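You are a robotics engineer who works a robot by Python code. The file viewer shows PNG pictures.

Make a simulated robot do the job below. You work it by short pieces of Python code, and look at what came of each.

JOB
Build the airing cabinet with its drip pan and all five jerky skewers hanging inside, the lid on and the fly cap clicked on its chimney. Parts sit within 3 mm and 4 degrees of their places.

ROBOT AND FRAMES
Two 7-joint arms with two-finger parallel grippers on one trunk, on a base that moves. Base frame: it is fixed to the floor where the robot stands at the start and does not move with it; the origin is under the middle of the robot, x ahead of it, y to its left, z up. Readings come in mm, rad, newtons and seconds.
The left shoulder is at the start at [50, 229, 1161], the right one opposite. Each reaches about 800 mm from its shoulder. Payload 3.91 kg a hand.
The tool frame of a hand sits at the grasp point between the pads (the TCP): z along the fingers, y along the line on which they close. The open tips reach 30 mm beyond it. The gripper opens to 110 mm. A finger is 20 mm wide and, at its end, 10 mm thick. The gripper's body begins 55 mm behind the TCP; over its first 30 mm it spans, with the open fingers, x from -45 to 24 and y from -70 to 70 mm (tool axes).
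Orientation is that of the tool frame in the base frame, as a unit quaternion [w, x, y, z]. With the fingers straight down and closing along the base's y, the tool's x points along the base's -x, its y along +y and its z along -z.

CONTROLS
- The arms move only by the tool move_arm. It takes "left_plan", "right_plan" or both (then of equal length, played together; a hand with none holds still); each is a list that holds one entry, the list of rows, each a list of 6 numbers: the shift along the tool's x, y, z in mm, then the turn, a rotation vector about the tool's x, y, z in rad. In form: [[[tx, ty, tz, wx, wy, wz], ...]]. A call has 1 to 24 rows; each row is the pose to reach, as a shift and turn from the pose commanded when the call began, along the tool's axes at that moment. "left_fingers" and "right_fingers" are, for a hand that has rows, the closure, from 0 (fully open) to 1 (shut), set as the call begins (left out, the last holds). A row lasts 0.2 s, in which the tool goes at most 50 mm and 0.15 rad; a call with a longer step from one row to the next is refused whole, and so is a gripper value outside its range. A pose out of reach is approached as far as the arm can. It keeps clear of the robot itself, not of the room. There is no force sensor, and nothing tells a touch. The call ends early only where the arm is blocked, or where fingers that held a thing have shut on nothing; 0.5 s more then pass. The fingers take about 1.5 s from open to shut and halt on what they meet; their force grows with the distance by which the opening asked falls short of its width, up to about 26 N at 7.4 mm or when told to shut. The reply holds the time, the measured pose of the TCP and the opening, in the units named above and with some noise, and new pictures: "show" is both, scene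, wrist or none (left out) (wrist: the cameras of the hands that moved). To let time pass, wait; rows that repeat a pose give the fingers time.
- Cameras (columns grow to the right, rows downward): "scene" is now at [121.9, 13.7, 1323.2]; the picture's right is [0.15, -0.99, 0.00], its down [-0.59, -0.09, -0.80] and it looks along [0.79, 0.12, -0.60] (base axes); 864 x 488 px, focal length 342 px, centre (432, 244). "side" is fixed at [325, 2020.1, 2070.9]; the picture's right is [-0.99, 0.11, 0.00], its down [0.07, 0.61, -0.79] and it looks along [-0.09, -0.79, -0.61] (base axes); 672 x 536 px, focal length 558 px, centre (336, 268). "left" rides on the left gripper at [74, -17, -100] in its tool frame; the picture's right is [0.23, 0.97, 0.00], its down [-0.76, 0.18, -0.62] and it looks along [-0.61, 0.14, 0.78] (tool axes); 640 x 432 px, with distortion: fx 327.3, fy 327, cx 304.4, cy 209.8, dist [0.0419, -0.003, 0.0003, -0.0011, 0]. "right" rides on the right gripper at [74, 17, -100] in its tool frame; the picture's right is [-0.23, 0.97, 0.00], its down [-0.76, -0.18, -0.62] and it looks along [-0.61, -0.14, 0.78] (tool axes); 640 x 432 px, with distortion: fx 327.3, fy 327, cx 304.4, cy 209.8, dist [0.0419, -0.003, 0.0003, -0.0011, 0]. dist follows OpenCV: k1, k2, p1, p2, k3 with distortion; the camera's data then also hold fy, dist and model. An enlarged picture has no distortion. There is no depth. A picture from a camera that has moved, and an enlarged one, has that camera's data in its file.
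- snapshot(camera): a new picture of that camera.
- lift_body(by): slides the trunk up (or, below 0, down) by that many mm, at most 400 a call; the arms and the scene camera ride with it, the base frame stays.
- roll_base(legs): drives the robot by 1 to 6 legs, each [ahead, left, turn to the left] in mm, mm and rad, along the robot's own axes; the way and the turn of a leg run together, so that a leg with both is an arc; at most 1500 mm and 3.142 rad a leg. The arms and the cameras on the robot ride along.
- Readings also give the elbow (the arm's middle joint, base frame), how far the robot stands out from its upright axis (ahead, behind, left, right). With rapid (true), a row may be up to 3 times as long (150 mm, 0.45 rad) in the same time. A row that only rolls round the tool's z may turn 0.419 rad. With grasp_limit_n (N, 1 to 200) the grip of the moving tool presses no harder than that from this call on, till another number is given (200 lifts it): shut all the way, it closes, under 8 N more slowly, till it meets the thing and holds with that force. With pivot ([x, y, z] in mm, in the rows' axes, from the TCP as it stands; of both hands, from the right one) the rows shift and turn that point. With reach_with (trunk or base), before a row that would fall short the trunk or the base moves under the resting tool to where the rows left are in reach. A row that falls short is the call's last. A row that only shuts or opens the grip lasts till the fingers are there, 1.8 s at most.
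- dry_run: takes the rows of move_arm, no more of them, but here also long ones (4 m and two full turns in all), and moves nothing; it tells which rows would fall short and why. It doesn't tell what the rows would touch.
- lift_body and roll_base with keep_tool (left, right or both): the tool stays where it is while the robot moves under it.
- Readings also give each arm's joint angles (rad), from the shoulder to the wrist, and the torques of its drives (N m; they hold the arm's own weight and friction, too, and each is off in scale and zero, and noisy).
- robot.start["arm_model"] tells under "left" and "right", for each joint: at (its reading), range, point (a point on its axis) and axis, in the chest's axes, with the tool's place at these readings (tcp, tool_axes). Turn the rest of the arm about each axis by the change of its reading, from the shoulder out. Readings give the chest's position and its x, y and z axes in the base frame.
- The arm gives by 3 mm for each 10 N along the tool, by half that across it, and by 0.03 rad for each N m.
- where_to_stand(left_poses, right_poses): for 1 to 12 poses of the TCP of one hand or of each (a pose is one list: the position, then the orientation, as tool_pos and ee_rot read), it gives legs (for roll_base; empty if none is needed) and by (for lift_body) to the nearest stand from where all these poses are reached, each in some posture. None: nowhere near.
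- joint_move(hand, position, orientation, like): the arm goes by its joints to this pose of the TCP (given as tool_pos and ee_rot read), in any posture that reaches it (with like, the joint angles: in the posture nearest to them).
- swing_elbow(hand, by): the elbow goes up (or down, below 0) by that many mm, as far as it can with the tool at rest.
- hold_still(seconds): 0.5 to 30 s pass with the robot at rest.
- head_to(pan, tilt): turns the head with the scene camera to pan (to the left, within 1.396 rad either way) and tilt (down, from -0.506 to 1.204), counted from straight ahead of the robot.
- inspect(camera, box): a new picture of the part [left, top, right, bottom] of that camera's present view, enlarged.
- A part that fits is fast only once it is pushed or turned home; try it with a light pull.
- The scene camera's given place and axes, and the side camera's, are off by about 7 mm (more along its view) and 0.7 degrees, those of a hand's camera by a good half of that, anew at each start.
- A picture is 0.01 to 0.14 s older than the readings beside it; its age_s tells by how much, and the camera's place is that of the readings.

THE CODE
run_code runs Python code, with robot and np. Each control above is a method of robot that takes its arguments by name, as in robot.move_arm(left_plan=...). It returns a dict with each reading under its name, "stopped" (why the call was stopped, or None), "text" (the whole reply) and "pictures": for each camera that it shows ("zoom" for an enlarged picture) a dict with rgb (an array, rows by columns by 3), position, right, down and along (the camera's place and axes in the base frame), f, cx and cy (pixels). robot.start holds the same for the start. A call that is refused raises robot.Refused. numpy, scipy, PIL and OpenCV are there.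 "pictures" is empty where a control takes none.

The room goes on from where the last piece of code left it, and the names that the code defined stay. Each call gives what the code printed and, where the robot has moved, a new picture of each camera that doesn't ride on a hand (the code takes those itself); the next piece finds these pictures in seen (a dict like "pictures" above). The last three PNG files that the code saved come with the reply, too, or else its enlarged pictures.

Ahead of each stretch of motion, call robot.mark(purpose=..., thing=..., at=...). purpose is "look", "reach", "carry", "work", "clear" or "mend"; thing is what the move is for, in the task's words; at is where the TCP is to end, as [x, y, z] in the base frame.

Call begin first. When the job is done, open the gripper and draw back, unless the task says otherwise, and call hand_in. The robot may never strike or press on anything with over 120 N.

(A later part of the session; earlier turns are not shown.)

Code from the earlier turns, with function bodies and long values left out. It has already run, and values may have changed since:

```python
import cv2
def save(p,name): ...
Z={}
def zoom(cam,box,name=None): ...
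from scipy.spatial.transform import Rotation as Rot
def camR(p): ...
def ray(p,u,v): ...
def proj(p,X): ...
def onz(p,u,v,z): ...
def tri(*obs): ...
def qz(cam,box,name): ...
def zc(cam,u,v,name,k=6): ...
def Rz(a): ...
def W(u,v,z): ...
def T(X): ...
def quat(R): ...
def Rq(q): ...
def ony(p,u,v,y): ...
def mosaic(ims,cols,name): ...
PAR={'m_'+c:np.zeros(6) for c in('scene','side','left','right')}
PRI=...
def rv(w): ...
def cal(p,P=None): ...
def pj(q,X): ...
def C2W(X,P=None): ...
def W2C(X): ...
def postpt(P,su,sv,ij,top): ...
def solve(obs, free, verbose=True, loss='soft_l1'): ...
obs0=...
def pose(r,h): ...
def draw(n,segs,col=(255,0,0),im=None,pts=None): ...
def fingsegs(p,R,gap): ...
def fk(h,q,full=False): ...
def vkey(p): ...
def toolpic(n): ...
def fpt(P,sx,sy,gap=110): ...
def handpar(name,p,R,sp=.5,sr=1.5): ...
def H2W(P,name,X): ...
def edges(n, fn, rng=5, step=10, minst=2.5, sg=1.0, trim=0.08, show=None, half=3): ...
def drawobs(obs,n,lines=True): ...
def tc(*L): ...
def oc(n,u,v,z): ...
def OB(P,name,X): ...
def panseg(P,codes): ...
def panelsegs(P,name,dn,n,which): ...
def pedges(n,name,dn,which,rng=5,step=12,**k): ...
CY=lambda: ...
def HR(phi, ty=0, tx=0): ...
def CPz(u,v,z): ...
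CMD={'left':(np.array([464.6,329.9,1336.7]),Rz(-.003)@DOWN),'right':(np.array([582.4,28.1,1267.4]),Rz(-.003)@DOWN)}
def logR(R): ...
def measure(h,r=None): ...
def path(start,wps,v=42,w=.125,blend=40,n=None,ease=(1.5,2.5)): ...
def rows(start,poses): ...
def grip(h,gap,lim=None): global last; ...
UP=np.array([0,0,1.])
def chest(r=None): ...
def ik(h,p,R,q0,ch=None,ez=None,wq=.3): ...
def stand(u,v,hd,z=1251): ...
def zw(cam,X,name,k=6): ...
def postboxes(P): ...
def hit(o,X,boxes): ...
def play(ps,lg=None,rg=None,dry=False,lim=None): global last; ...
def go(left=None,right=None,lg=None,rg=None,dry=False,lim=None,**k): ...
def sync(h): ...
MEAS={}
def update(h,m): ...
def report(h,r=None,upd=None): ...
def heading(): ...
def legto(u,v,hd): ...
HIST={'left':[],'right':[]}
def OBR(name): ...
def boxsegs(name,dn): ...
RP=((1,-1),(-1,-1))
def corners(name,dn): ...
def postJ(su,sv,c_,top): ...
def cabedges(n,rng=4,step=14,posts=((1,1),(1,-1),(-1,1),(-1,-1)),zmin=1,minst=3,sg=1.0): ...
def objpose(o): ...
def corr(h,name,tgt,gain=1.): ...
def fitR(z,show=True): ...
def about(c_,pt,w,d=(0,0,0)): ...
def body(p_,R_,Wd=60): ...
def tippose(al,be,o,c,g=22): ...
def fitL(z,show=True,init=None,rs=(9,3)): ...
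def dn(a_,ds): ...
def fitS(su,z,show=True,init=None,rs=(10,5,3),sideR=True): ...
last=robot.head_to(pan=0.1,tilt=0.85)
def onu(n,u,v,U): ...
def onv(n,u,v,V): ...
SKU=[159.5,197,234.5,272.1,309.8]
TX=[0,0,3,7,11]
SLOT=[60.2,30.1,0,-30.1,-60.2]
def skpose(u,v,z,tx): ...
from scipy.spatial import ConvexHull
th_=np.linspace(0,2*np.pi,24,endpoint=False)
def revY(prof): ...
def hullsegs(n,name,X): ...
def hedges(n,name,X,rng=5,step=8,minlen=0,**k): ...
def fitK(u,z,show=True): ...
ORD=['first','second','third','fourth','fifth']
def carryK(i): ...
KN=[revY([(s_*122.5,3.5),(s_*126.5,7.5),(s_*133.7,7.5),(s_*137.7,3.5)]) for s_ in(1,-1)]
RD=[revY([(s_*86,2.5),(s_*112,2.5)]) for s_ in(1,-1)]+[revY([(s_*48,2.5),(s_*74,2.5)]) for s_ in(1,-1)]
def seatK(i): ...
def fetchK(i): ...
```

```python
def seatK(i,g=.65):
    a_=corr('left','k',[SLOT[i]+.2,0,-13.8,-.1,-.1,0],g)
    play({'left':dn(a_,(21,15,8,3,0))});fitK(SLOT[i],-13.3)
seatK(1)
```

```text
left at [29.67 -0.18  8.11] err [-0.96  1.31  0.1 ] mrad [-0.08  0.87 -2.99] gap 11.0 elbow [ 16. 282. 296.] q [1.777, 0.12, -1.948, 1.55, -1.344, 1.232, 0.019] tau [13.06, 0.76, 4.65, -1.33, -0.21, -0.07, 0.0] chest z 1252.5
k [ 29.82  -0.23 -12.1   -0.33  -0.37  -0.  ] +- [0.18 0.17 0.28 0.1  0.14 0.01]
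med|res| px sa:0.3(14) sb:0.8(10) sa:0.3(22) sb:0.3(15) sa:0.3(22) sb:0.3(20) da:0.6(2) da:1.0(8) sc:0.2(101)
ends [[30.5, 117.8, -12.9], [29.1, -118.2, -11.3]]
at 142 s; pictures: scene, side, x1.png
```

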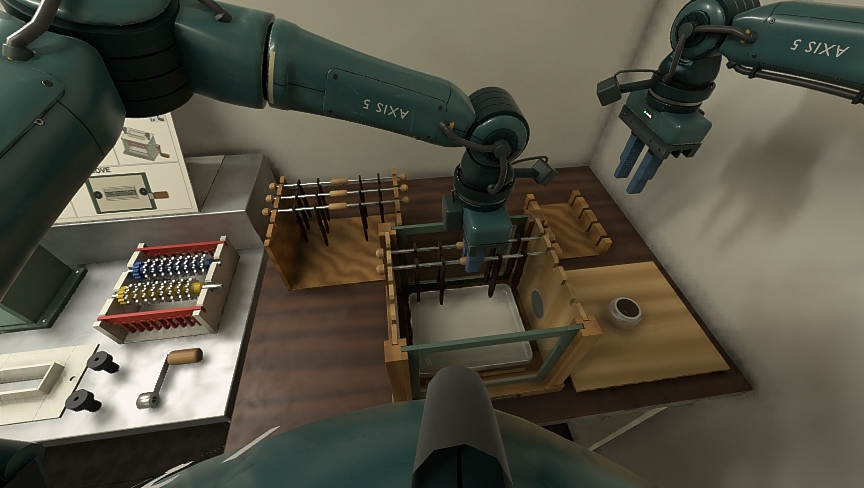

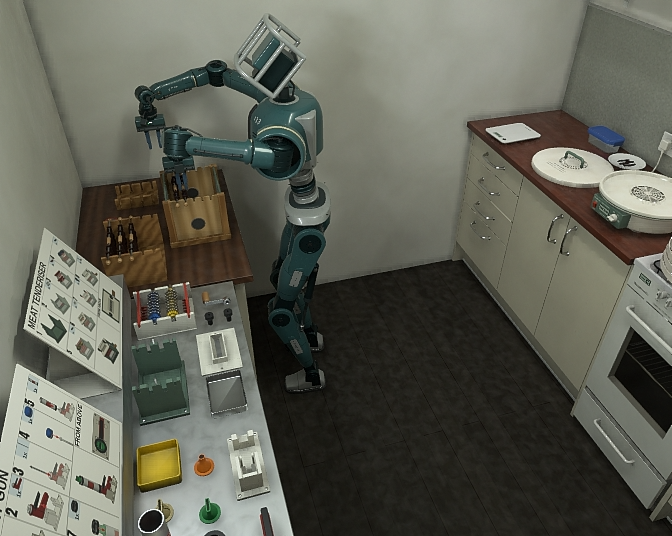

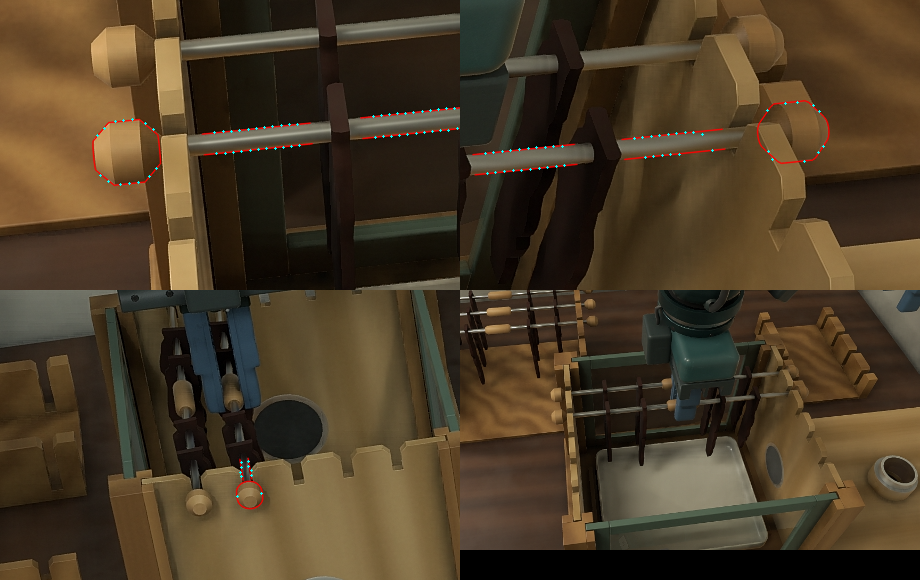

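```python
def fetchK(i):
    robot.mark(purpose='clear',thing=ORD[i-1]+' jerky skewer',at=list(map(float,CMD['left'][0]+UP*58)))
    grip('left',21);update('left',MEAS['left'])
    g_=skpose(SKU[i],210.1,-65.3,TX[i]);c_=CMD['left']
    robot.mark(purpose='reach',thing=ORD[i]+' jerky skewer',at=list(map(float,g_[0])))
    go(left=[(c_[0]-c_[1][:,2]*60,c_[1],28),(g_[0]-g_[1][:,2]*115,g_[1],45),g_],v=40,ease=(2,6))
    e_=(MEAS['left'][0]-g_[0])@Rz(CY());assert abs(e_[2])<2.8 and abs(e_[0])<2.8,e_
    grip('left',0);update('left',MEAS['left'])
    assert 9.5<last['left_finger_gap']<12.5
    print('placed one:');fitK(SLOT[i-1],-13.3,show=False)
def doK(i):
    fetchK(i);carryK(i)
    k=PAR['k'];assert last['left_finger_gap']>9.5 and abs(k[0]-SLOT[i])<3 and abs(k[1])<3 and abs(k[2]-12)<3.5 and abs(k[3])<.8 and abs(k[4])<.8
    seatK(i)
doK(2)
```

```text
stopped None t 142.5
left at [29.68 -0.7   7.25] err [-0.95  0.79 -0.76] mrad [-0.46  1.15 -3.6 ] gap 20.9 elbow [ 19. 283. 295.] q [1.775, 0.119, -1.948, 1.55, -1.346, 1.23, 0.021] tau [14.13, 1.2, 5.61, -1.33, -0.04, -0.02, 0.03] chest z 1252.5
16 rows: every row is in reach
left at [234.59 210.38 -44.92] err [1.13 0.28 0.4 ] mrad [-0.31  2.36 -3.21] gap 20.9 elbow [ 22. 404. 243.] q [1.627, 0.52, -2.012, 1.162, -1.391, 1.18, -0.728] tau [15.73, -0.43, 4.85, -1.28, -0.15, -0.14, 0.01] chest z 1251.5
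stopped None t 146.6
left at [234.52 210.29 -45.02] err [1.07 0.19 0.3 ] mrad [-0.29  2.36 -3.26] gap 10.9 elbow [ 22. 404. 243.] q [1.627, 0.52, -2.012, 1.162, -1.391, 1.18, -0.728] tau [16.06, -0.23, 4.93, -1.25, -0.09, -0.08, 0.0] chest z 1251.5
placed one:
k [ 29.94   0.04 -12.19  -0.28  -0.32  -0.  ] +- [0.18 0.17 0.27 0.1  0.14 0.01]
med|res| px sa:0.4(14) sb:0.8(12) sa:0.3(22) sb:0.2(15) sa:0.3(22) sb:0.0(20) da:0.6(2) da:1.0(8) sc:0.2(102)
ends [[30.5, 118.0, -12.9], [29.4, -118.0, -11.5]]
22 rows: every row is in reach
left at [-0.95  0.28 31.58] err [ 0.1   0.28 -1.39] mrad [-0.02  1.75  5.39] gap 10.8 elbow [  9. 278. 324.] q [1.881, 0.106, -1.957, 1.689, -1.339, 1.21, 0.164] tau [13.3, 1.3, 5.5, -1.73, -0.13, -0.11, -0.02] chest z 1249.5
gap 10.8
k [ 0.27 -0.56 11.8   0.25 -0.1  -0.  ] +- [0.14 0.13 0.23 0.08 0.11 0.01]
med|res| px sa:0.6(18) sb:0.4(20) sa:0.5(24) sb:0.7(21) sa:0.4(24) sb:0.3(14) da:0.2(2) da:0.1(8) sc:0.2(103)
ends [[-0.3, 117.4, 11.6], [0.8, -118.6, 12.0]]
left at [-0.53  0.49  7.95] err [0.56 0.12 0.58] mrad [0.39 1.5  0.42] gap 10.9 elbow [ 15. 276. 313.] q [1.838, 0.096, -1.988, 1.684, -1.384, 1.171, 0.171] tau [12.83, 0.78, 4.63, -1.58, 0.0, 0.08, -0.03] chest z 1249.6
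k [  0.18   0.24 -12.43  -0.2   -0.26  -0.  ] +- [0.16 0.15 0.26 0.09 0.13 0.01]
med|res| px sa:0.7(15) sb:0.4(14) sa:0.3(22) sb:0.0(19) sa:0.3(22) sb:0.3(15) da:0.2(2) da:0.7(8) sc:0.3(104)
ends [[0.6, 118.2, -13.0], [-0.2, -117.8, -11.9]]
at 153 s; pictures: scene, side, x1.png
```

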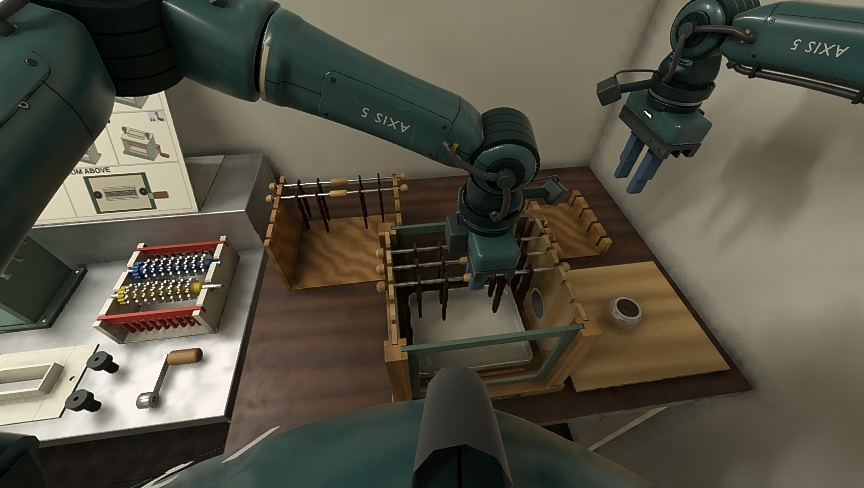

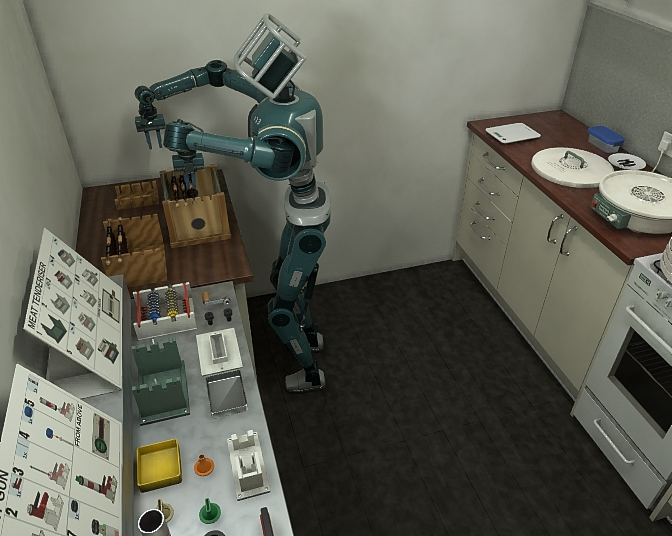

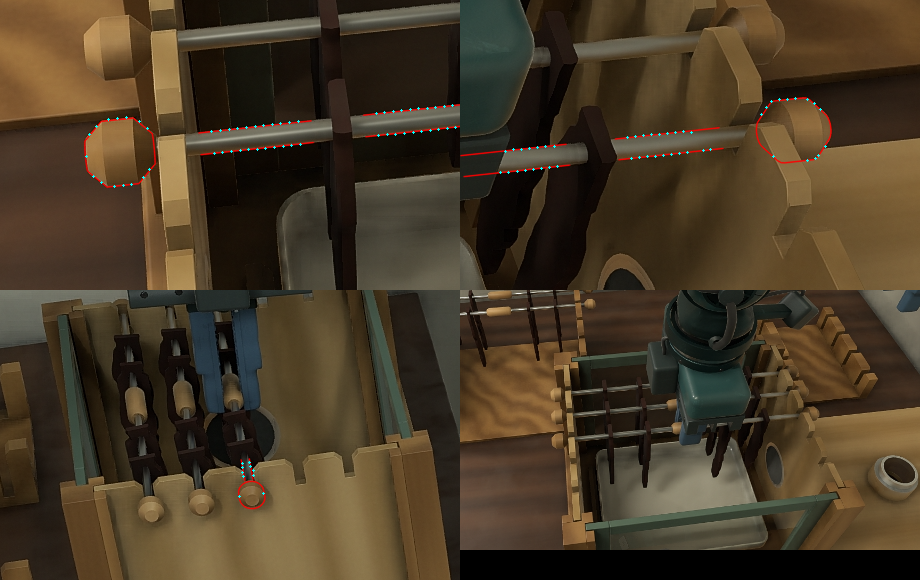

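```python
TX[3]=4;TX[4]=9
doK(3)
```

```text
stopped None t 153.2
left at [-0.49  0.28  6.6 ] err [ 0.6  -0.09 -0.77] mrad [0.49 1.88 0.59] gap 20.7 elbow [ 15. 276. 313.] q [1.836, 0.096, -1.991, 1.686, -1.386, 1.169, 0.173] tau [12.82, 0.82, 5.32, -1.27, -0.11, -0.04, -0.01] chest z 1249.5
17 rows: every row is in reach
left at [270.69 210.68 -45.06] err [-0.01  0.58  0.29] mrad [-0.71 -0.79  3.68] gap 20.7 elbow [ 26. 382. 239.] q [1.592, 0.433, -1.998, 0.937, -1.344, 1.194, -0.853] tau [17.14, 0.1, 4.25, -1.45, -0.08, -0.15, 0.04] chest z 1249.7
stopped None t 157.6
left at [270.82 210.71 -45.06] err [0.11 0.61 0.29] mrad [-0.71 -0.95  3.4 ] gap 11.0 elbow [ 26. 382. 239.] q [1.592, 0.433, -1.998, 0.937, -1.346, 1.194, -0.853] tau [16.8, -0.14, 4.12, -1.39, -0.01, -0.04, 0.02] chest z 1249.7
placed one:
k [  0.13   0.41 -12.32  -0.15  -0.19  -0.  ] +- [0.16 0.15 0.26 0.09 0.13 0.01]
med|res| px sa:0.7(15) sb:0.3(14) sa:0.3(22) sb:0.0(20) sa:0.3(22) sb:0.2(22) da:0.9(2) da:0.8(8) sc:0.2(100)
ends [[0.4, 118.4, -12.7], [-0.2, -117.6, -11.9]]
23 rows: every row is in reach
left at [-31.2    1.2   33.79] err [0.29 1.2  0.83] mrad [-0.95 -0.83  5.58] gap 10.9 elbow [  5. 272. 347.] q [1.953, 0.068, -1.997, 1.789, -1.323, 1.14, 0.271] tau [12.98, 1.45, 5.38, -1.6, -0.22, -0.13, 0.03] chest z 1253.2
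gap 10.9
k [-29.39   0.6   12.56   0.08  -0.16   0.  ] +- [0.14 0.13 0.24 0.07 0.12 0.01]
med|res| px sa:0.5(20) sb:0.3(18) sa:0.4(24) sb:0.5(22) sa:0.2(23) sb:0.2(11) da:0.2(2) da:0.2(8) sc:0.2(92)
ends [[-29.5, 118.6, 12.2], [-29.2, -117.4, 12.9]]
left at [-31.2   -0.14   9.54] err [0.63 0.26 2.95] mrad [-0.23  0.02 -2.43] gap 10.9 elbow [  3. 263. 334.] q [1.908, 0.044, -2.033, 1.777, -1.372, 1.103, 0.284] tau [10.87, 1.39, 3.8, -1.23, -0.32, -0.24, 0.04] chest z 1253.3
k [-30.33  -1.06 -12.45  -0.39  -0.25  -0.  ] +- [0.14 0.13 0.26 0.08 0.13 0.01]
med|res| px sa:0.4(18) sb:0.4(18) sa:0.2(24) sb:0.2(20) sa:0.5(24) sb:0.6(14) da:0.9(2) da:0.4(8) sc:0.2(94)
ends [[-29.5, 116.9, -13.0], [-31.1, -119.1, -11.9]]
at 164 s; pictures: scene, side, x1.png
```

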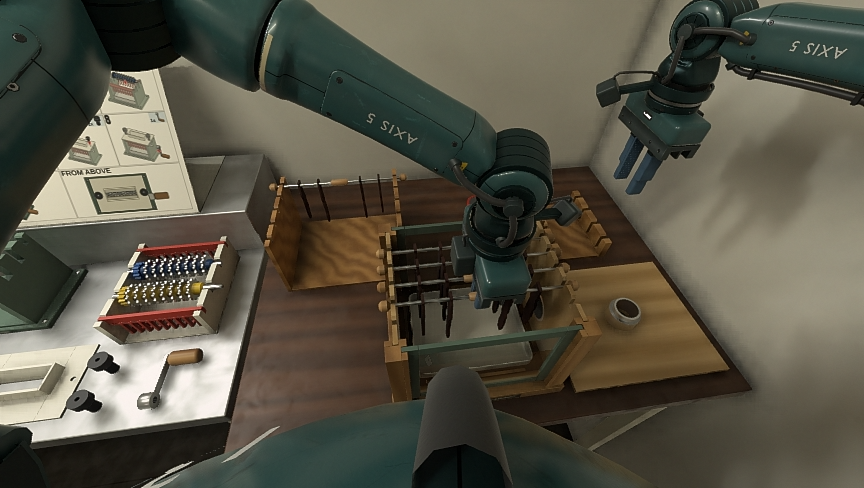

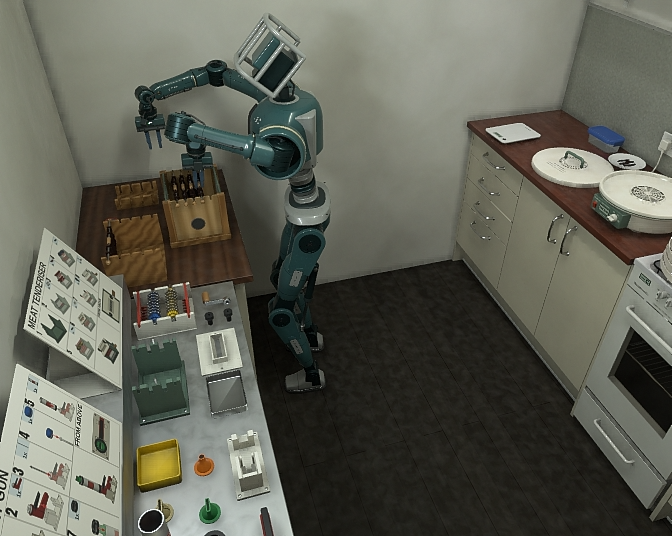

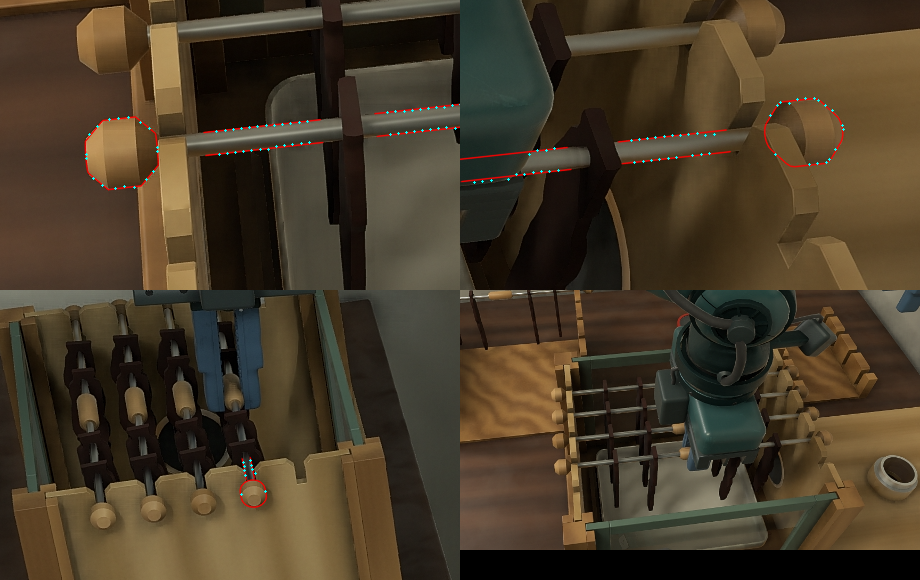

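```python
def seatK(i,g=.6):
    a_=corr('left','k',[SLOT[i]+.2,.3,-13.1,-.1,-.1,0],g)
    play({'left':dn(a_,(21,15,8,3,0))});fitK(SLOT[i],-13.3)
doK(4)
```

```text
stopped None t 164.3
left at [-31.23  -0.95   5.6 ] err [ 0.61 -0.55 -0.99] mrad [-1.17 -0.73 -1.71] gap 21.0 elbow [  4. 263. 333.] q [1.904, 0.042, -2.037, 1.777, -1.377, 1.1, 0.288] tau [12.56, 2.06, 5.12, -1.14, -0.11, -0.07, 0.02] chest z 1253.2
19 rows: every row is in reach
left at [306.37 211.24 -46.32] err [-0.3   1.14 -0.77] mrad [-3.77  3.22  1.2 ] gap 21.0 elbow [ 29. 353. 231.] q [1.569, 0.347, -2.049, 0.749, -1.3, 1.121, -0.951] tau [18.15, 0.34, 3.26, -1.77, -0.18, -0.25, 0.03] chest z 1253.3
stopped None t 169.0
left at [306.53 211.2  -45.68] err [-0.14  1.1  -0.13] mrad [-4.08  2.08  1.05] gap 10.7 elbow [ 26. 354. 229.] q [1.571, 0.349, -2.049, 0.75, -1.3, 1.121, -0.951] tau [17.01, 0.03, 3.25, -2.05, -0.13, -0.15, 0.02] chest z 1253.3
placed one:
k [-30.2   -0.42 -12.51  -0.36  -0.17   0.  ] +- [0.14 0.13 0.25 0.07 0.13 0.01]
med|res| px sa:0.5(18) sb:0.3(19) sa:0.3(24) sb:0.0(20) sa:0.5(24) sb:0.2(22) da:0.5(2) da:0.3(8) sc:0.2(102)
ends [[-29.5, 117.6, -12.9], [-30.9, -118.4, -12.2]]
25 rows: every row is in reach
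left at [-63.76   0.37  33.68] err [-0.43  0.37  0.93] mrad [-3.77  3.16  0.72] gap 10.7 elbow [-20. 249. 374.] q [2.065, -0.024, -2.04, 1.901, -1.354, 1.059, 0.449] tau [10.95, 2.18, 4.4, -2.45, -0.27, -0.05, 0.03] chest z 1250.4
gap 10.7
k [-60.69  -0.57  13.08   0.08  -0.13  -0.  ] +- [0.13 0.12 0.24 0.07 0.12 0.01]
med|res| px sa:0.5(22) sb:0.5(24) sa:0.2(25) sb:0.8(24) sa:0.3(26) da:0.3(2) da:0.3(8) sc:0.3(82)
ends [[-60.9, 117.4, 12.8], [-60.5, -118.6, 13.3]]
left at [-63.42   0.49   7.88] err [-0.5  -0.04  1.31] mrad [-4.01  1.88  1.22] gap 10.7 elbow [-16. 239. 362.] q [2.019, -0.051, -2.087, 1.892, -1.412, 1.019, 0.48] tau [10.66, 2.15, 3.89, -2.03, -0.09, 0.16, 0.01] chest z 1250.4
k [-59.85  -0.43 -12.36  -0.    -0.15  -0.  ] +- [0.14 0.13 0.28 0.08 0.14 0.01]
med|res| px sa:0.5(21) sb:0.7(23) sa:0.5(26) sb:0.5(22) sa:0.3(24) da:1.1(2) da:0.5(7) sc:0.3(84)
ends [[-59.8, 117.6, -12.7], [-59.9, -118.4, -12.0]]
at 176 s; pictures: scene, side, x1.png
```

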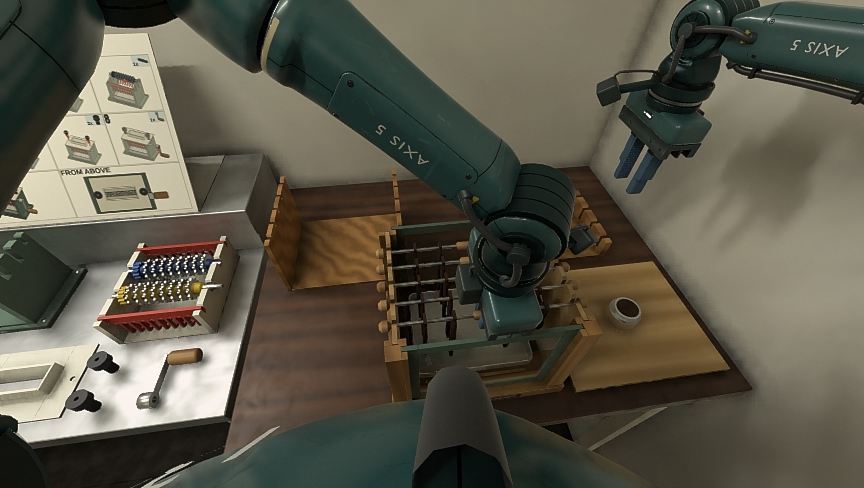

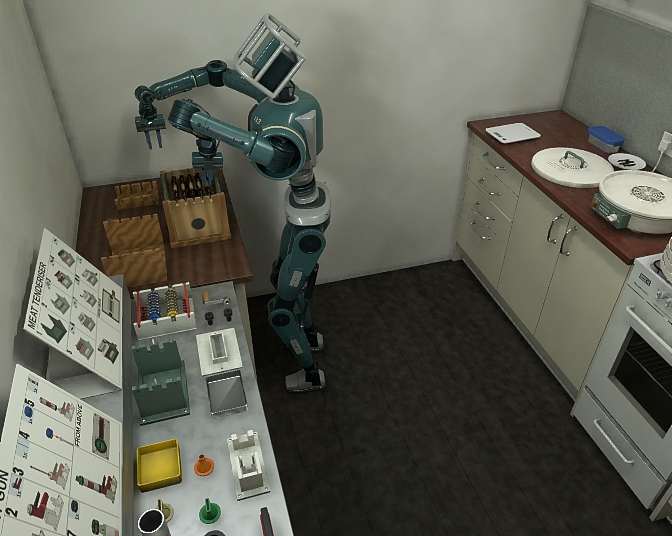

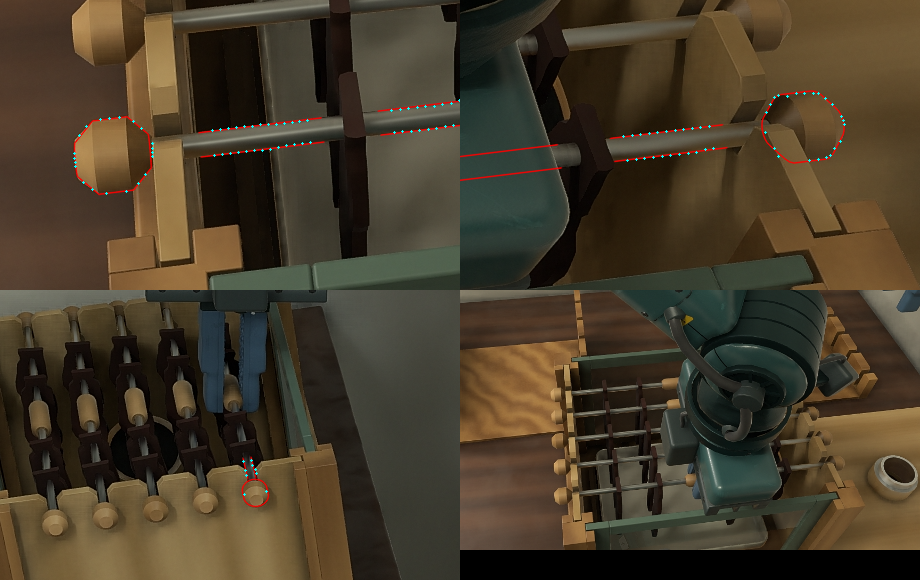

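```python
zw('scene',CPz(-10,-280,-175),'sD_lid',3.4);zw('scene',CPz(-10,-280,-160),'sD_chim',6);zw('right',CPz(300,-90,-180),'t1',1)
mosaic(['sC_lid','sD_lid'],1,'x1.png');mosaic(['sC_chim','s1_chim'],1,'x2.png');mosaic(['sC_cap','s1_cap'],1,'x3.png')
```

```text
at 176 s; pictures: x1.png, x2.png, x3.png
```

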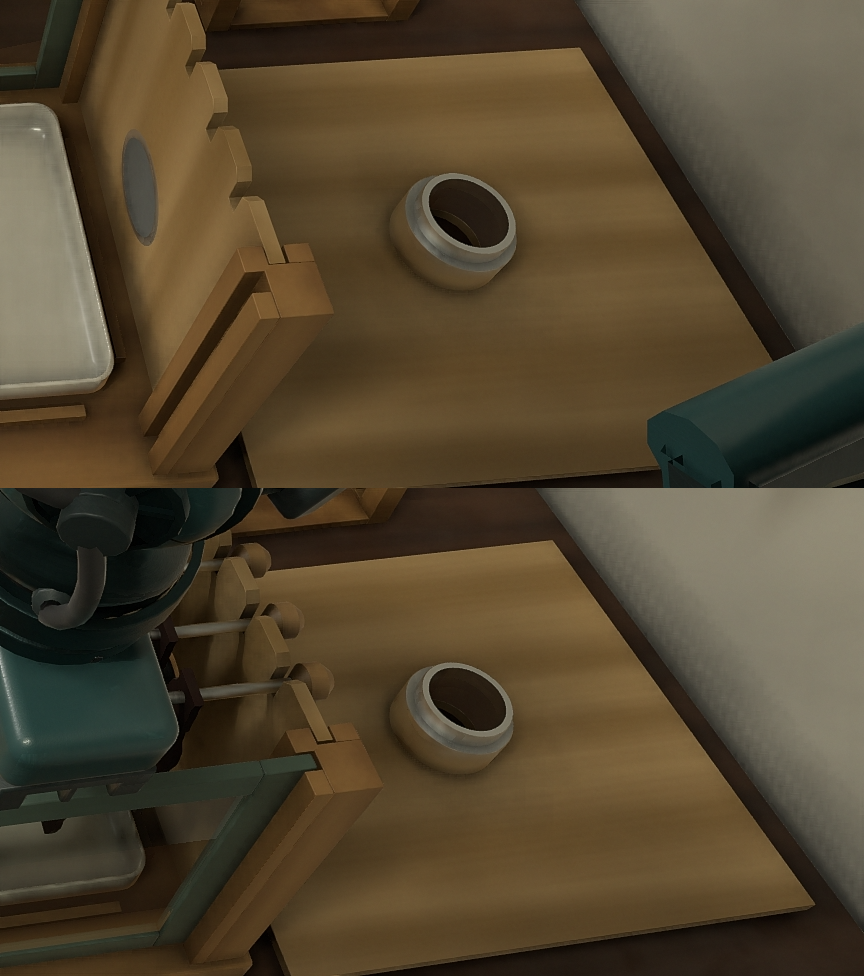

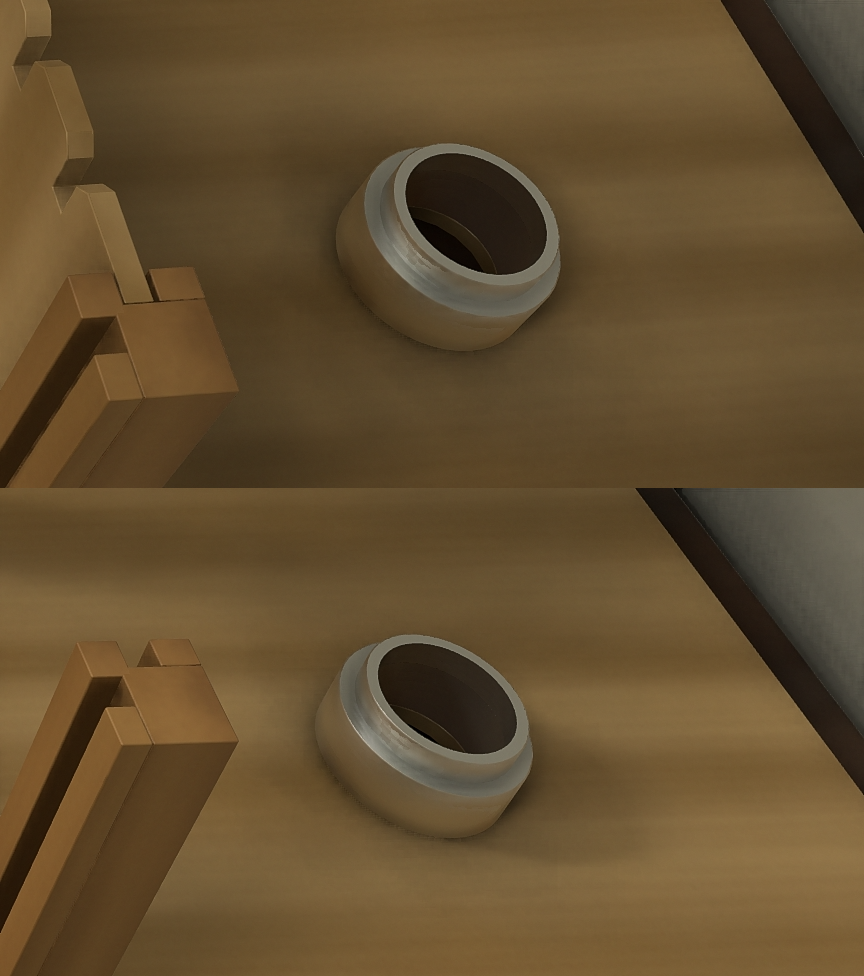

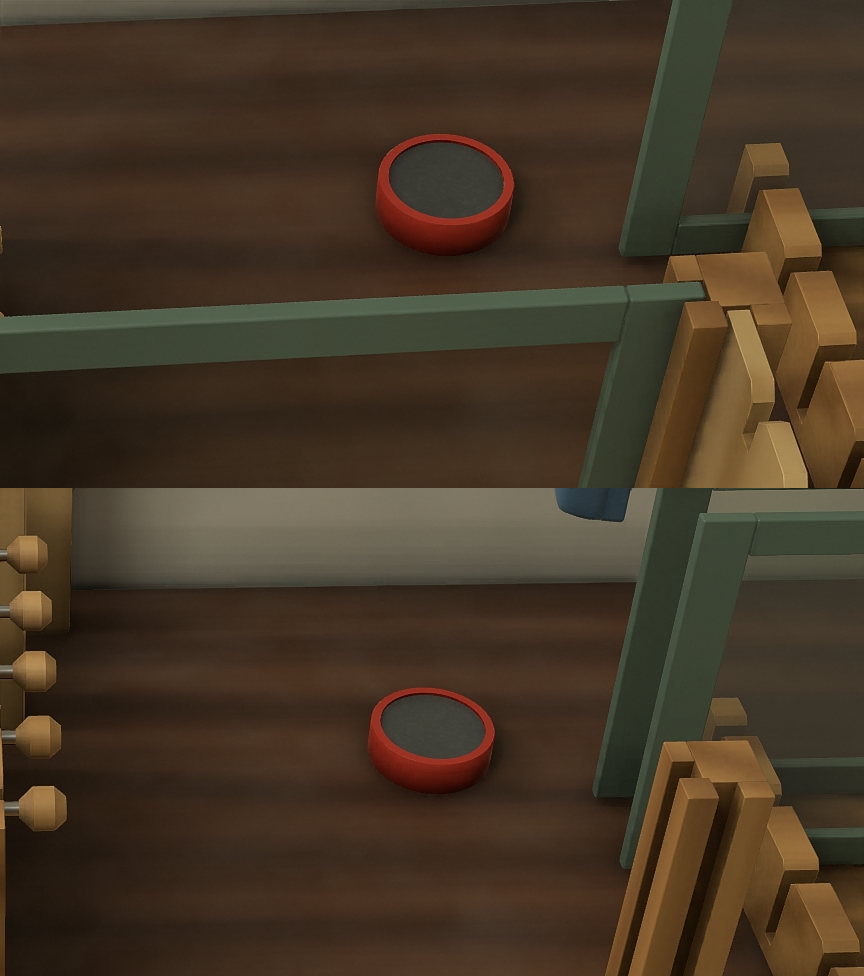

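```python
FRc=tc(('s1_lid',810,445),('sD_lid',815,417),('s0_lid',*pj(cal('s0_lid'),CPz(-112,-417,-180))[0]))
print(tc(('s1_lid',494,21),('sC_lid',580,48),('sD_lid',553,53)),tc(('s1_lid',24,32),('r1_b',211,131),('s1_br',417,431)))
ct=tc(('sC_chim',476,214),('s1_chim',448,211),('e',293,140));print(ct)
zl=-179
print([oc('s1_lid',*p_,zl) for p_ in((494,21),(24,32),(810,445),(188,471))])
print(tc(('sC_cap',445.5,179),('s1_cap',432,238),('s0_pr',301.5,184)))
mosaic(['s0_lid'],1,'x1.png')
```

```text
(array([ 106.82, -423.36, -179.33]), [0.3, 0.2, 0.1]) (array([ 107.16, -153.84, -179.01]), [0.1, 0.0, 0.1])
(array([  -7.23, -289.49, -148.56]), [0.1, 0.3, 0.3])
[array([ 106.65, -423.45, -179.  ]), array([ 107.12, -153.98, -179.  ]), array([-121.5 , -423.38, -179.  ]), array([-122.31, -153.6 , -179.  ])]
(array([ 330.92,  -99.66, -174.95]), [0.1, 0.4, 0.3])
at 176 s; pictures: x1.png
```

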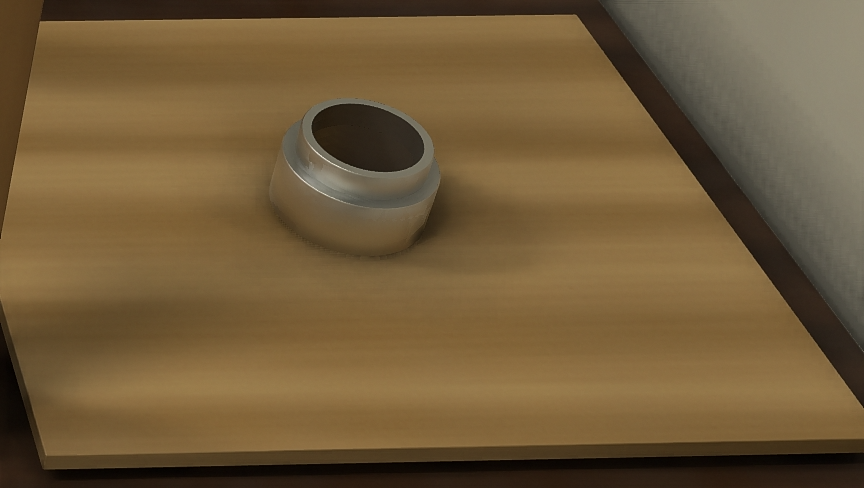

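```python
def arc(r_,z,a0=0,a1=360,n=24):
    t=np.radians(np.linspace(a0,a1,n+1));r_=r_*(1+(t[1]-t[0])**2/8);X=np.c_[r_*np.cos(t),r_*np.sin(t),0*t+z];return np.stack([X[:-1],X[1:]],1)
def azim(n,name):
    d=W2C(cal(n)['position'])-PAR[name][:3];return np.degrees(np.arctan2(d[1],d[0]))-PAR[name][3]
PAR['lid']=np.array([-7.5,-289,-179,0,0,0.]);PRI['lid']=(PAR['lid'].copy(),np.array([3,3,.5,1,.01,.01]));PAR['ld']=np.array([114.8,134.8,21.5,30,26,20,18.5])
def lidseg(P,codes):
    a,b=P['ld'][:2];out=[]
    for c_ in codes:
        z=0 if c_[1]=='t' else -6
        if c_[0] in'fn':s_=1 if c_[0]=='f' else -1;out.append([[s_*a,-b,z],[s_*a,b,z]])
        else:s_=1 if c_[0]=='l' else -1;out.append([[-a,s_*b,z],[a,s_*b,z]])
    return OB(P,'lid',out)
def chim(P,az,full=True):
    d=P['ld'];L=[arc(d[2],d[3],az+100,az+260,12),arc(d[6],d[3])]
    if full:L+=[arc(d[4],d[5],az-80,az+80,12),arc(d[4],0,az-70,az+70,12)]
    return OB(P,'lid',np.concatenate(L))
PAR['cap']=np.array([331,-99.7,-193,0,0,0.]);PRI['cap']=(PAR['cap'].copy(),np.array([3,3,.3,.01,.01,.01]));PAR['cd']=np.array([26,17.5,22.5])
def capseg(P,az):
    d=P['cd'];return OB(P,'cap',np.concatenate([arc(d[0],d[1],az+100,az+260,12),arc(d[2],d[1],az-70,az+70,10),arc(d[0],0,az-75,az+75,12)]))
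for rng in(9,5,3):
    ob=[edges(n,lambda P,c_=c_:lidseg(P,c_),min(rng,4),25) for n,c_ in(('s1_lid',['ft','rt','nb','nt']),('s0_lid',['ft','rt','nb','nt']),('sD_lid',['ft','rt','nb']))]
    ob+=[edges(n,lambda P,az=azim(n,'lid'):chim(P,az),rng if n!='e' else 2.5,6,half=1,minst=1.5) for n in('sC_chim','s1_chim','s0_lid','e')]
    ob+=[edges(n,lambda P,az=azim(n,'cap'):capseg(P,az),min(rng,4),6,half=1,minst=1.5) for n in('sC_cap','s1_cap','s0_pr')]
    solve(ob+obs0+[cabedges('sC_lid',3,14,RP,.2),cabedges('sC_cap',3,14,RP,.2),cabedges('sD_lid',3,14,RP,.2)],['lid','ld','cap','cd'],rng==3)
mosaic([drawobs(ob,'sC_chim')[100:380,300:600],drawobs(ob,'s0_lid')[40:320,200:500],drawobs(ob,'sC_cap')[60:340,300:600]],3,'x1.png')
```

```text
lid [  -7.1  -288.8  -179.7     0.01   -0.     -0.  ] +- [0.17 0.21 0.2  0.04 0.01 0.01]
ld [114.98 134.8   18.91  32.18  26.59  22.02  18.89] +- [0.08 0.16 0.06 0.09 0.06 0.1  0.03]
cap [ 332.86 -100.31 -193.08   -0.      0.      0.  ] +- [0.44 0.19 0.27 0.01 0.01 0.01]
cd [26.8  16.52 22.67] +- [0.17 0.36 0.2 ]
med|res| px s1_lid:0.3(72) s0_lid:0.5(92) sD_lid:0.0(40) sC_chim:0.2(119) s1_chim:0.2(107) s0_lid:0.2(73) e:0.3(47) sC_cap:0.1(43) s1_cap:0.1(34) s0_pr:0.1(31) s1_bl:0.7(16) s1_br:0.6(16) s1_fl:0.4(18) s1_fr:0.3(14) l1_a:0.6(12) l1_c:0.5(10) r1_a:1.0(10) r1_b:0.8(10) s0_pl:0.5(20) s0_pr:0.5(20) e:0.7(12) sC_lid:0.2(27) sC_cap:0.5(37) sD_lid:0.2(25)
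at 176 s; pictures: x1.png
```

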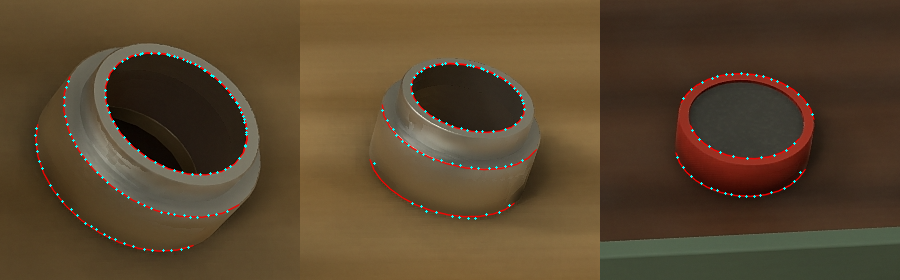

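```python
PAR['ld'][2]=22
robot.mark(purpose='clear',thing='fifth jerky skewer',at=list(map(float,CPz(10,320,85))))
grip('left',21);c_=CMD['left']
go(left=[(c_[0]-c_[1][:,2]*65,c_[1],28),(CPz(10,320,85),HR(270))],v=44)
fitK(SLOT[4],-12.7,show=False);save(Z['sc'],'x1.png')
ch=stand(-352,195,18);qr=np.array([1.7,.6,-1.9,1.4,-1.4,1.3,-1.])
for nm,p_,R_,ez in(('now',*CMD['right'],55),('lid',CPz(-7,-289,-147),HR(90),-30),('lidup',CPz(-7,-289,75),HR(90),70),('mid',CPz(0,-190,75),HR(90),90),('mid',CPz(0,-100,75),HR(90),90),('place',CPz(0,0,39),HR(90),80),('cap',CPz(333,-100,-161),HR(90),-90)):
    print(nm,ik('right',p_,R_,qr,ch=ch,ez=ez))
```

```text
stopped None t 176.6
left at [-62.94   0.57   6.76] err [-0.03  0.05  0.18] mrad [-3.42  1.76  2.64] gap 20.9 elbow [-17. 238. 362.] q [2.018, -0.051, -2.089, 1.892, -1.414, 1.018, 0.482] tau [11.16, 2.08, 4.32, -1.74, -0.2, 0.0, 0.04] chest z 1250.3
11 rows: every row is in reach
left at [ 10.34 319.85  85.56] err [ 0.34 -0.15  0.56] mrad [-4.45  1.81 -2.4 ] gap 20.9 elbow [-116.  591.  305.] q [2.232, 1.229, -2.164, 2.26, -1.382, 1.464, -0.374] tau [7.43, -4.73, 4.88, -1.03, -0.08, 0.02, 0.04] chest z 1250.2
k [-59.78  -0.1  -12.42  -0.04  -0.18  -0.  ] +- [0.14 0.13 0.26 0.07 0.14 0.01]
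med|res| px sa:0.5(21) sb:0.6(20) sa:0.5(26) sb:0.3(19) sa:0.5(24) sb:0.2(24) da:1.1(2) da:0.5(7) sc:0.2(99)
ends [[-59.7, 117.9, -12.8], [-59.9, -118.1, -12.1]]
now (array([ 0.88,  1.85, -1.  ,  1.71, -1.41,  1.46, -1.36]), 0.0, array([-186., -310.,  291.]))
lid (array([ 1.71,  2.02, -2.3 ,  1.8 , -1.79,  1.  , -1.39]), 0.0, array([-257., -316.,  208.]))
lidup (array([ 1.19,  2.22, -1.32,  2.  , -1.39,  1.42, -1.46]), 0.0, array([-304., -302.,  307.]))
mid (array([ 1.01,  2.15, -1.14,  2.26, -1.37,  1.35, -1.11]), 0.0, array([-272., -302.,  327.]))
mid (array([ 0.79,  1.99, -0.84,  2.42, -1.38,  1.35, -0.74]), 0.0, array([-212., -304.,  326.]))
place (array([ 2.46,  1.42, -2.54,  2.48, -1.56,  1.43, -0.26]), 1.2, array([ -93., -282.,  272.]))
cap (array([ 1.24,  0.53, -2.12,  0.21, -0.91,  1.16, -1.64]), 0.1, array([ 55., -64., 139.]))
at 179 s; pictures: scene, side, x1.png
```

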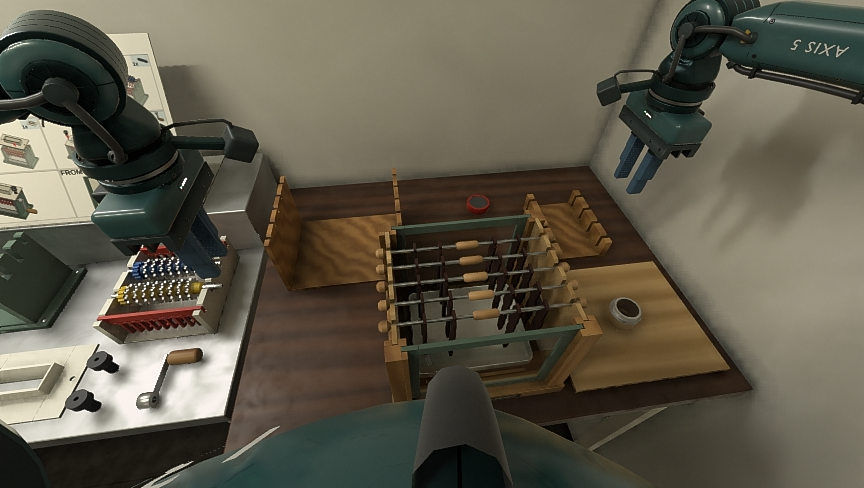

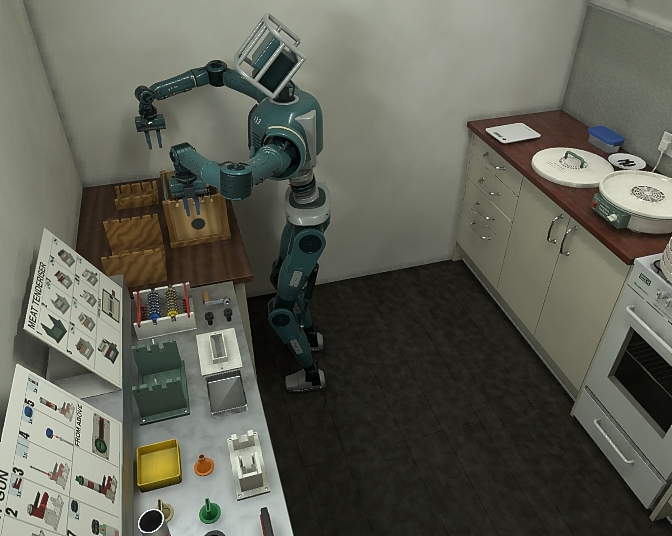

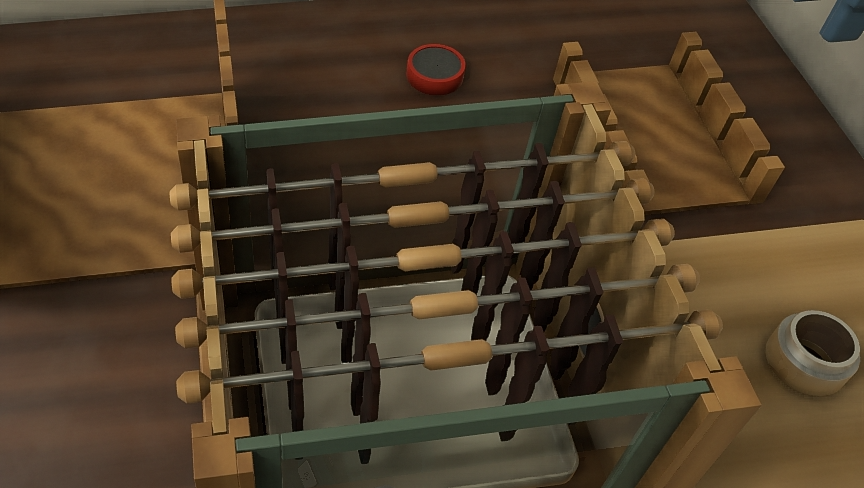

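```python
gl=(OB(PAR,'lid',[0,0,33.5]),HR(90))
robot.mark(purpose='reach',thing='lid',at=list(map(float,gl[0])))
def ride(leg):
    global last
    c0,R0=chest();last=robot.roll_base(legs=[leg]);c1,R1=chest();print(last['stopped'],W2C(c1),np.degrees(heading()-CY()))
    for h_ in CMD:CMD[h_]=(R1@R0.T@(CMD[h_][0]-c0)+c1,R1@R0.T@CMD[h_][1]);CMD[h_]=(CMD[h_][0],Rot.from_matrix(CMD[h_][1]).as_matrix());HIST[h_]=[];report(h_,upd=True)
ride(legto(-385,185,-13.8))
go(right=[(gl[0]+UP*120,gl[1],55),gl],v=36,ease=(1.5,6),rg=76)
zw('right',OB(PAR,'lid',[0,0,20]),'r9',1.3);zw('scene',OB(PAR,'lid',[0,0,20]),'s9',3.4)
def chimall():
    d=PAR['ld'];return OB(PAR,'lid',np.concatenate([arc(d[2],d[3]),arc(d[6],d[3]),arc(d[4],d[5])]))
mosaic([draw('r9',chimall()),'s9'],2,'x1.png')
```

```text
None [-384.66  185.54  237.76] -13.78597336963543
left at [ 11.46 377.17  85.72] err [-0.21 -0.7  -0.27] mrad [-2.15  0.38 -1.04] gap 20.9 elbow [-114.  646.  304.] q [2.232, 1.225, -2.162, 2.26, -1.382, 1.466, -0.37] tau [7.57, -4.23, 4.8, -0.99, -0.06, -0.06, -0.02] chest z 1251.2
right at [ 112.54 -207.87   68.32] err [ 0.8  -0.75 -2.87] mrad [-2.48  1.43 -4.34] gap 28.4 elbow [-181. -272.  294.] q [1.808, 0.618, -1.937, 1.192, -1.307, 1.438, -1.286] tau [15.52, -0.73, 3.69, -1.87, 0.09, -0.02, 0.07] chest z 1251.2
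12 rows: every row is in reach
right at [  -6.5  -288.31 -147.24] err [ 0.6   0.49 -1.03] mrad [-3.8   1.92 -2.64] gap 75.6 elbow [-249. -327.  210.] q [1.475, 0.922, -2.087, 1.4, -1.529, 0.979, -1.326] tau [12.65, 0.44, 3.77, -0.84, -0.03, -0.08, 0.13] chest z 1252.1
at 184 s; pictures: scene, side, x1.png
```

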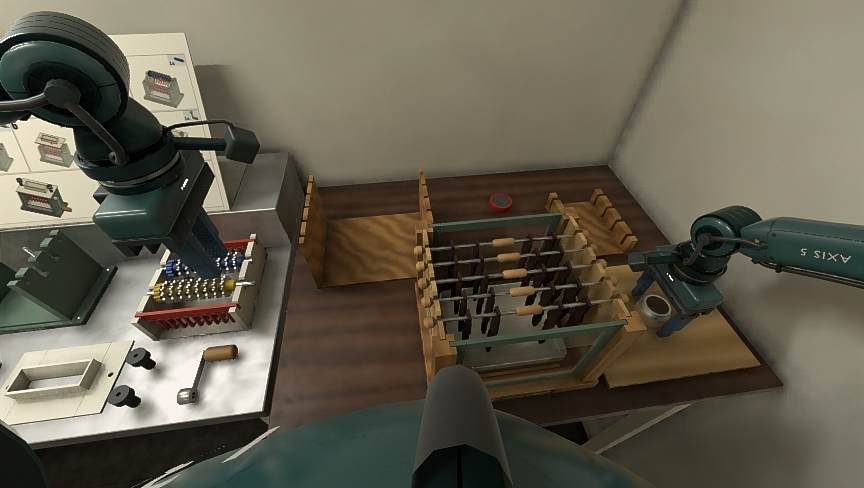

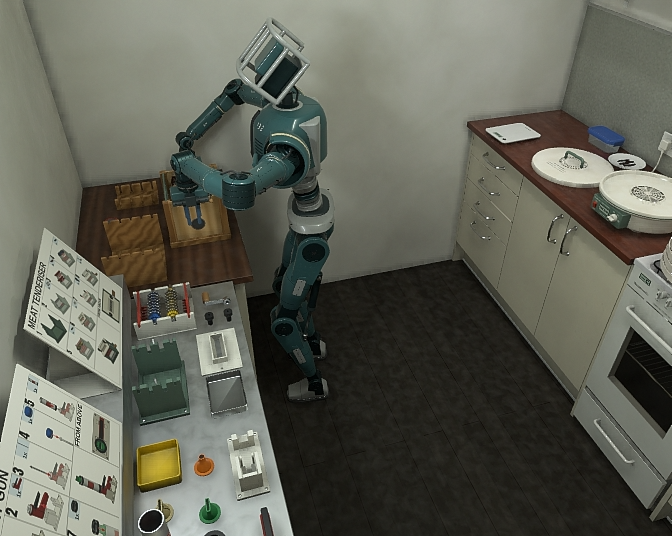

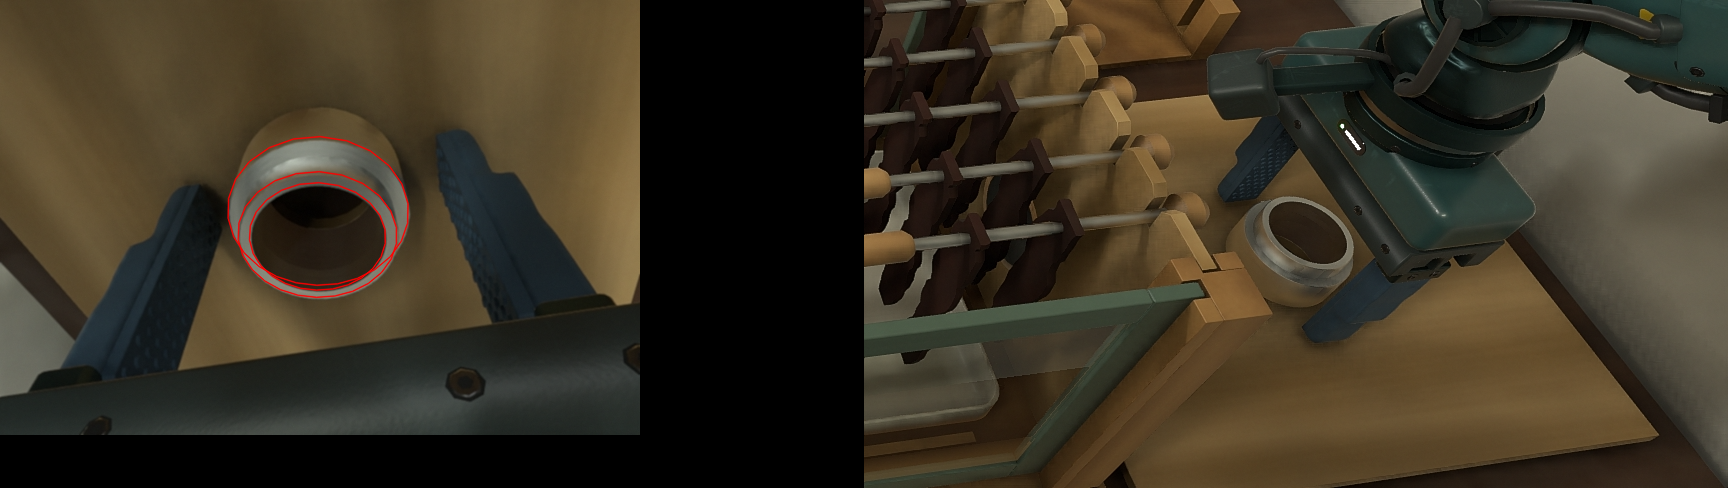

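```python
grip('right',0);update('right',MEAS['right'])
assert 50<last['right_finger_gap']<54
lz=W2C(MEAS['right'][0])[2]-PAR['lid'][2];lid0=PAR['lid'].copy()
robot.mark(purpose='carry',thing='lid',at=list(map(float,CPz(0,0,6+lz))))
go(right=[(CPz(-7,-291,-179.7+lz+25),gl[1])],n=3,ease=(1.5,1.5))
PAR['lid']=lid0+[0,-2,25,0,0,0];PRI['lid']=(PAR['lid'].copy(),np.array([3,3,1.5,1,1,1]))
zw('right',OB(PAR,'lid',[0,0,20]),'r9',1.);zw('scene',OB(PAR,'lid',[0,0,0]),'s9',3.2)
for rng in(9,4):
    ob=[edges('s9',lambda P:lidseg(P,['ft','rt','nb']),rng,15)]+[edges(n,lambda P,az=azim(n,'lid'):chim(P,az),min(rng,5),6,half=1,minst=1.5) for n in('r9','s9')]
    solve(ob+[cabedges('s9',3,14,RP,.2)],['lid'],rng==4)
mosaic([drawobs(ob,'r9'),drawobs(ob,'s9')],2,'x1.png')
```

```text
stopped None t 184.7
right at [  -6.5  -288.27 -147.28] err [ 0.6   0.53 -1.07] mrad [-3.98  2.17 -2.67] gap 53.4 elbow [-249. -327.  210.] q [1.475, 0.922, -2.087, 1.4, -1.531, 0.979, -1.326] tau [12.75, 0.31, 4.09, -0.67, 0.02, -0.05, 0.03] chest z 1252.1
3 rows: every row is in reach
right at [  -7.95 -291.76 -122.38] err [-0.95 -0.76 -0.1 ] mrad [0.94 0.19 1.9 ] gap 53.4 elbow [-262. -333.  221.] q [1.524, 0.963, -2.072, 1.445, -1.525, 1.033, -1.337] tau [13.89, -0.23, 4.37, -0.31, -0.01, 0.14, 0.06] chest z 1252.0
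lid [  -8.   -291.   -154.32    0.3     0.59    0.17] +- [0.31 0.42 0.46 0.11 0.12 0.15]
med|res| px s9:0.1(56) r9:1.8(44) s9:0.3(48) s9:0.2(25)
at 186 s; pictures: scene, side, x1.png
```

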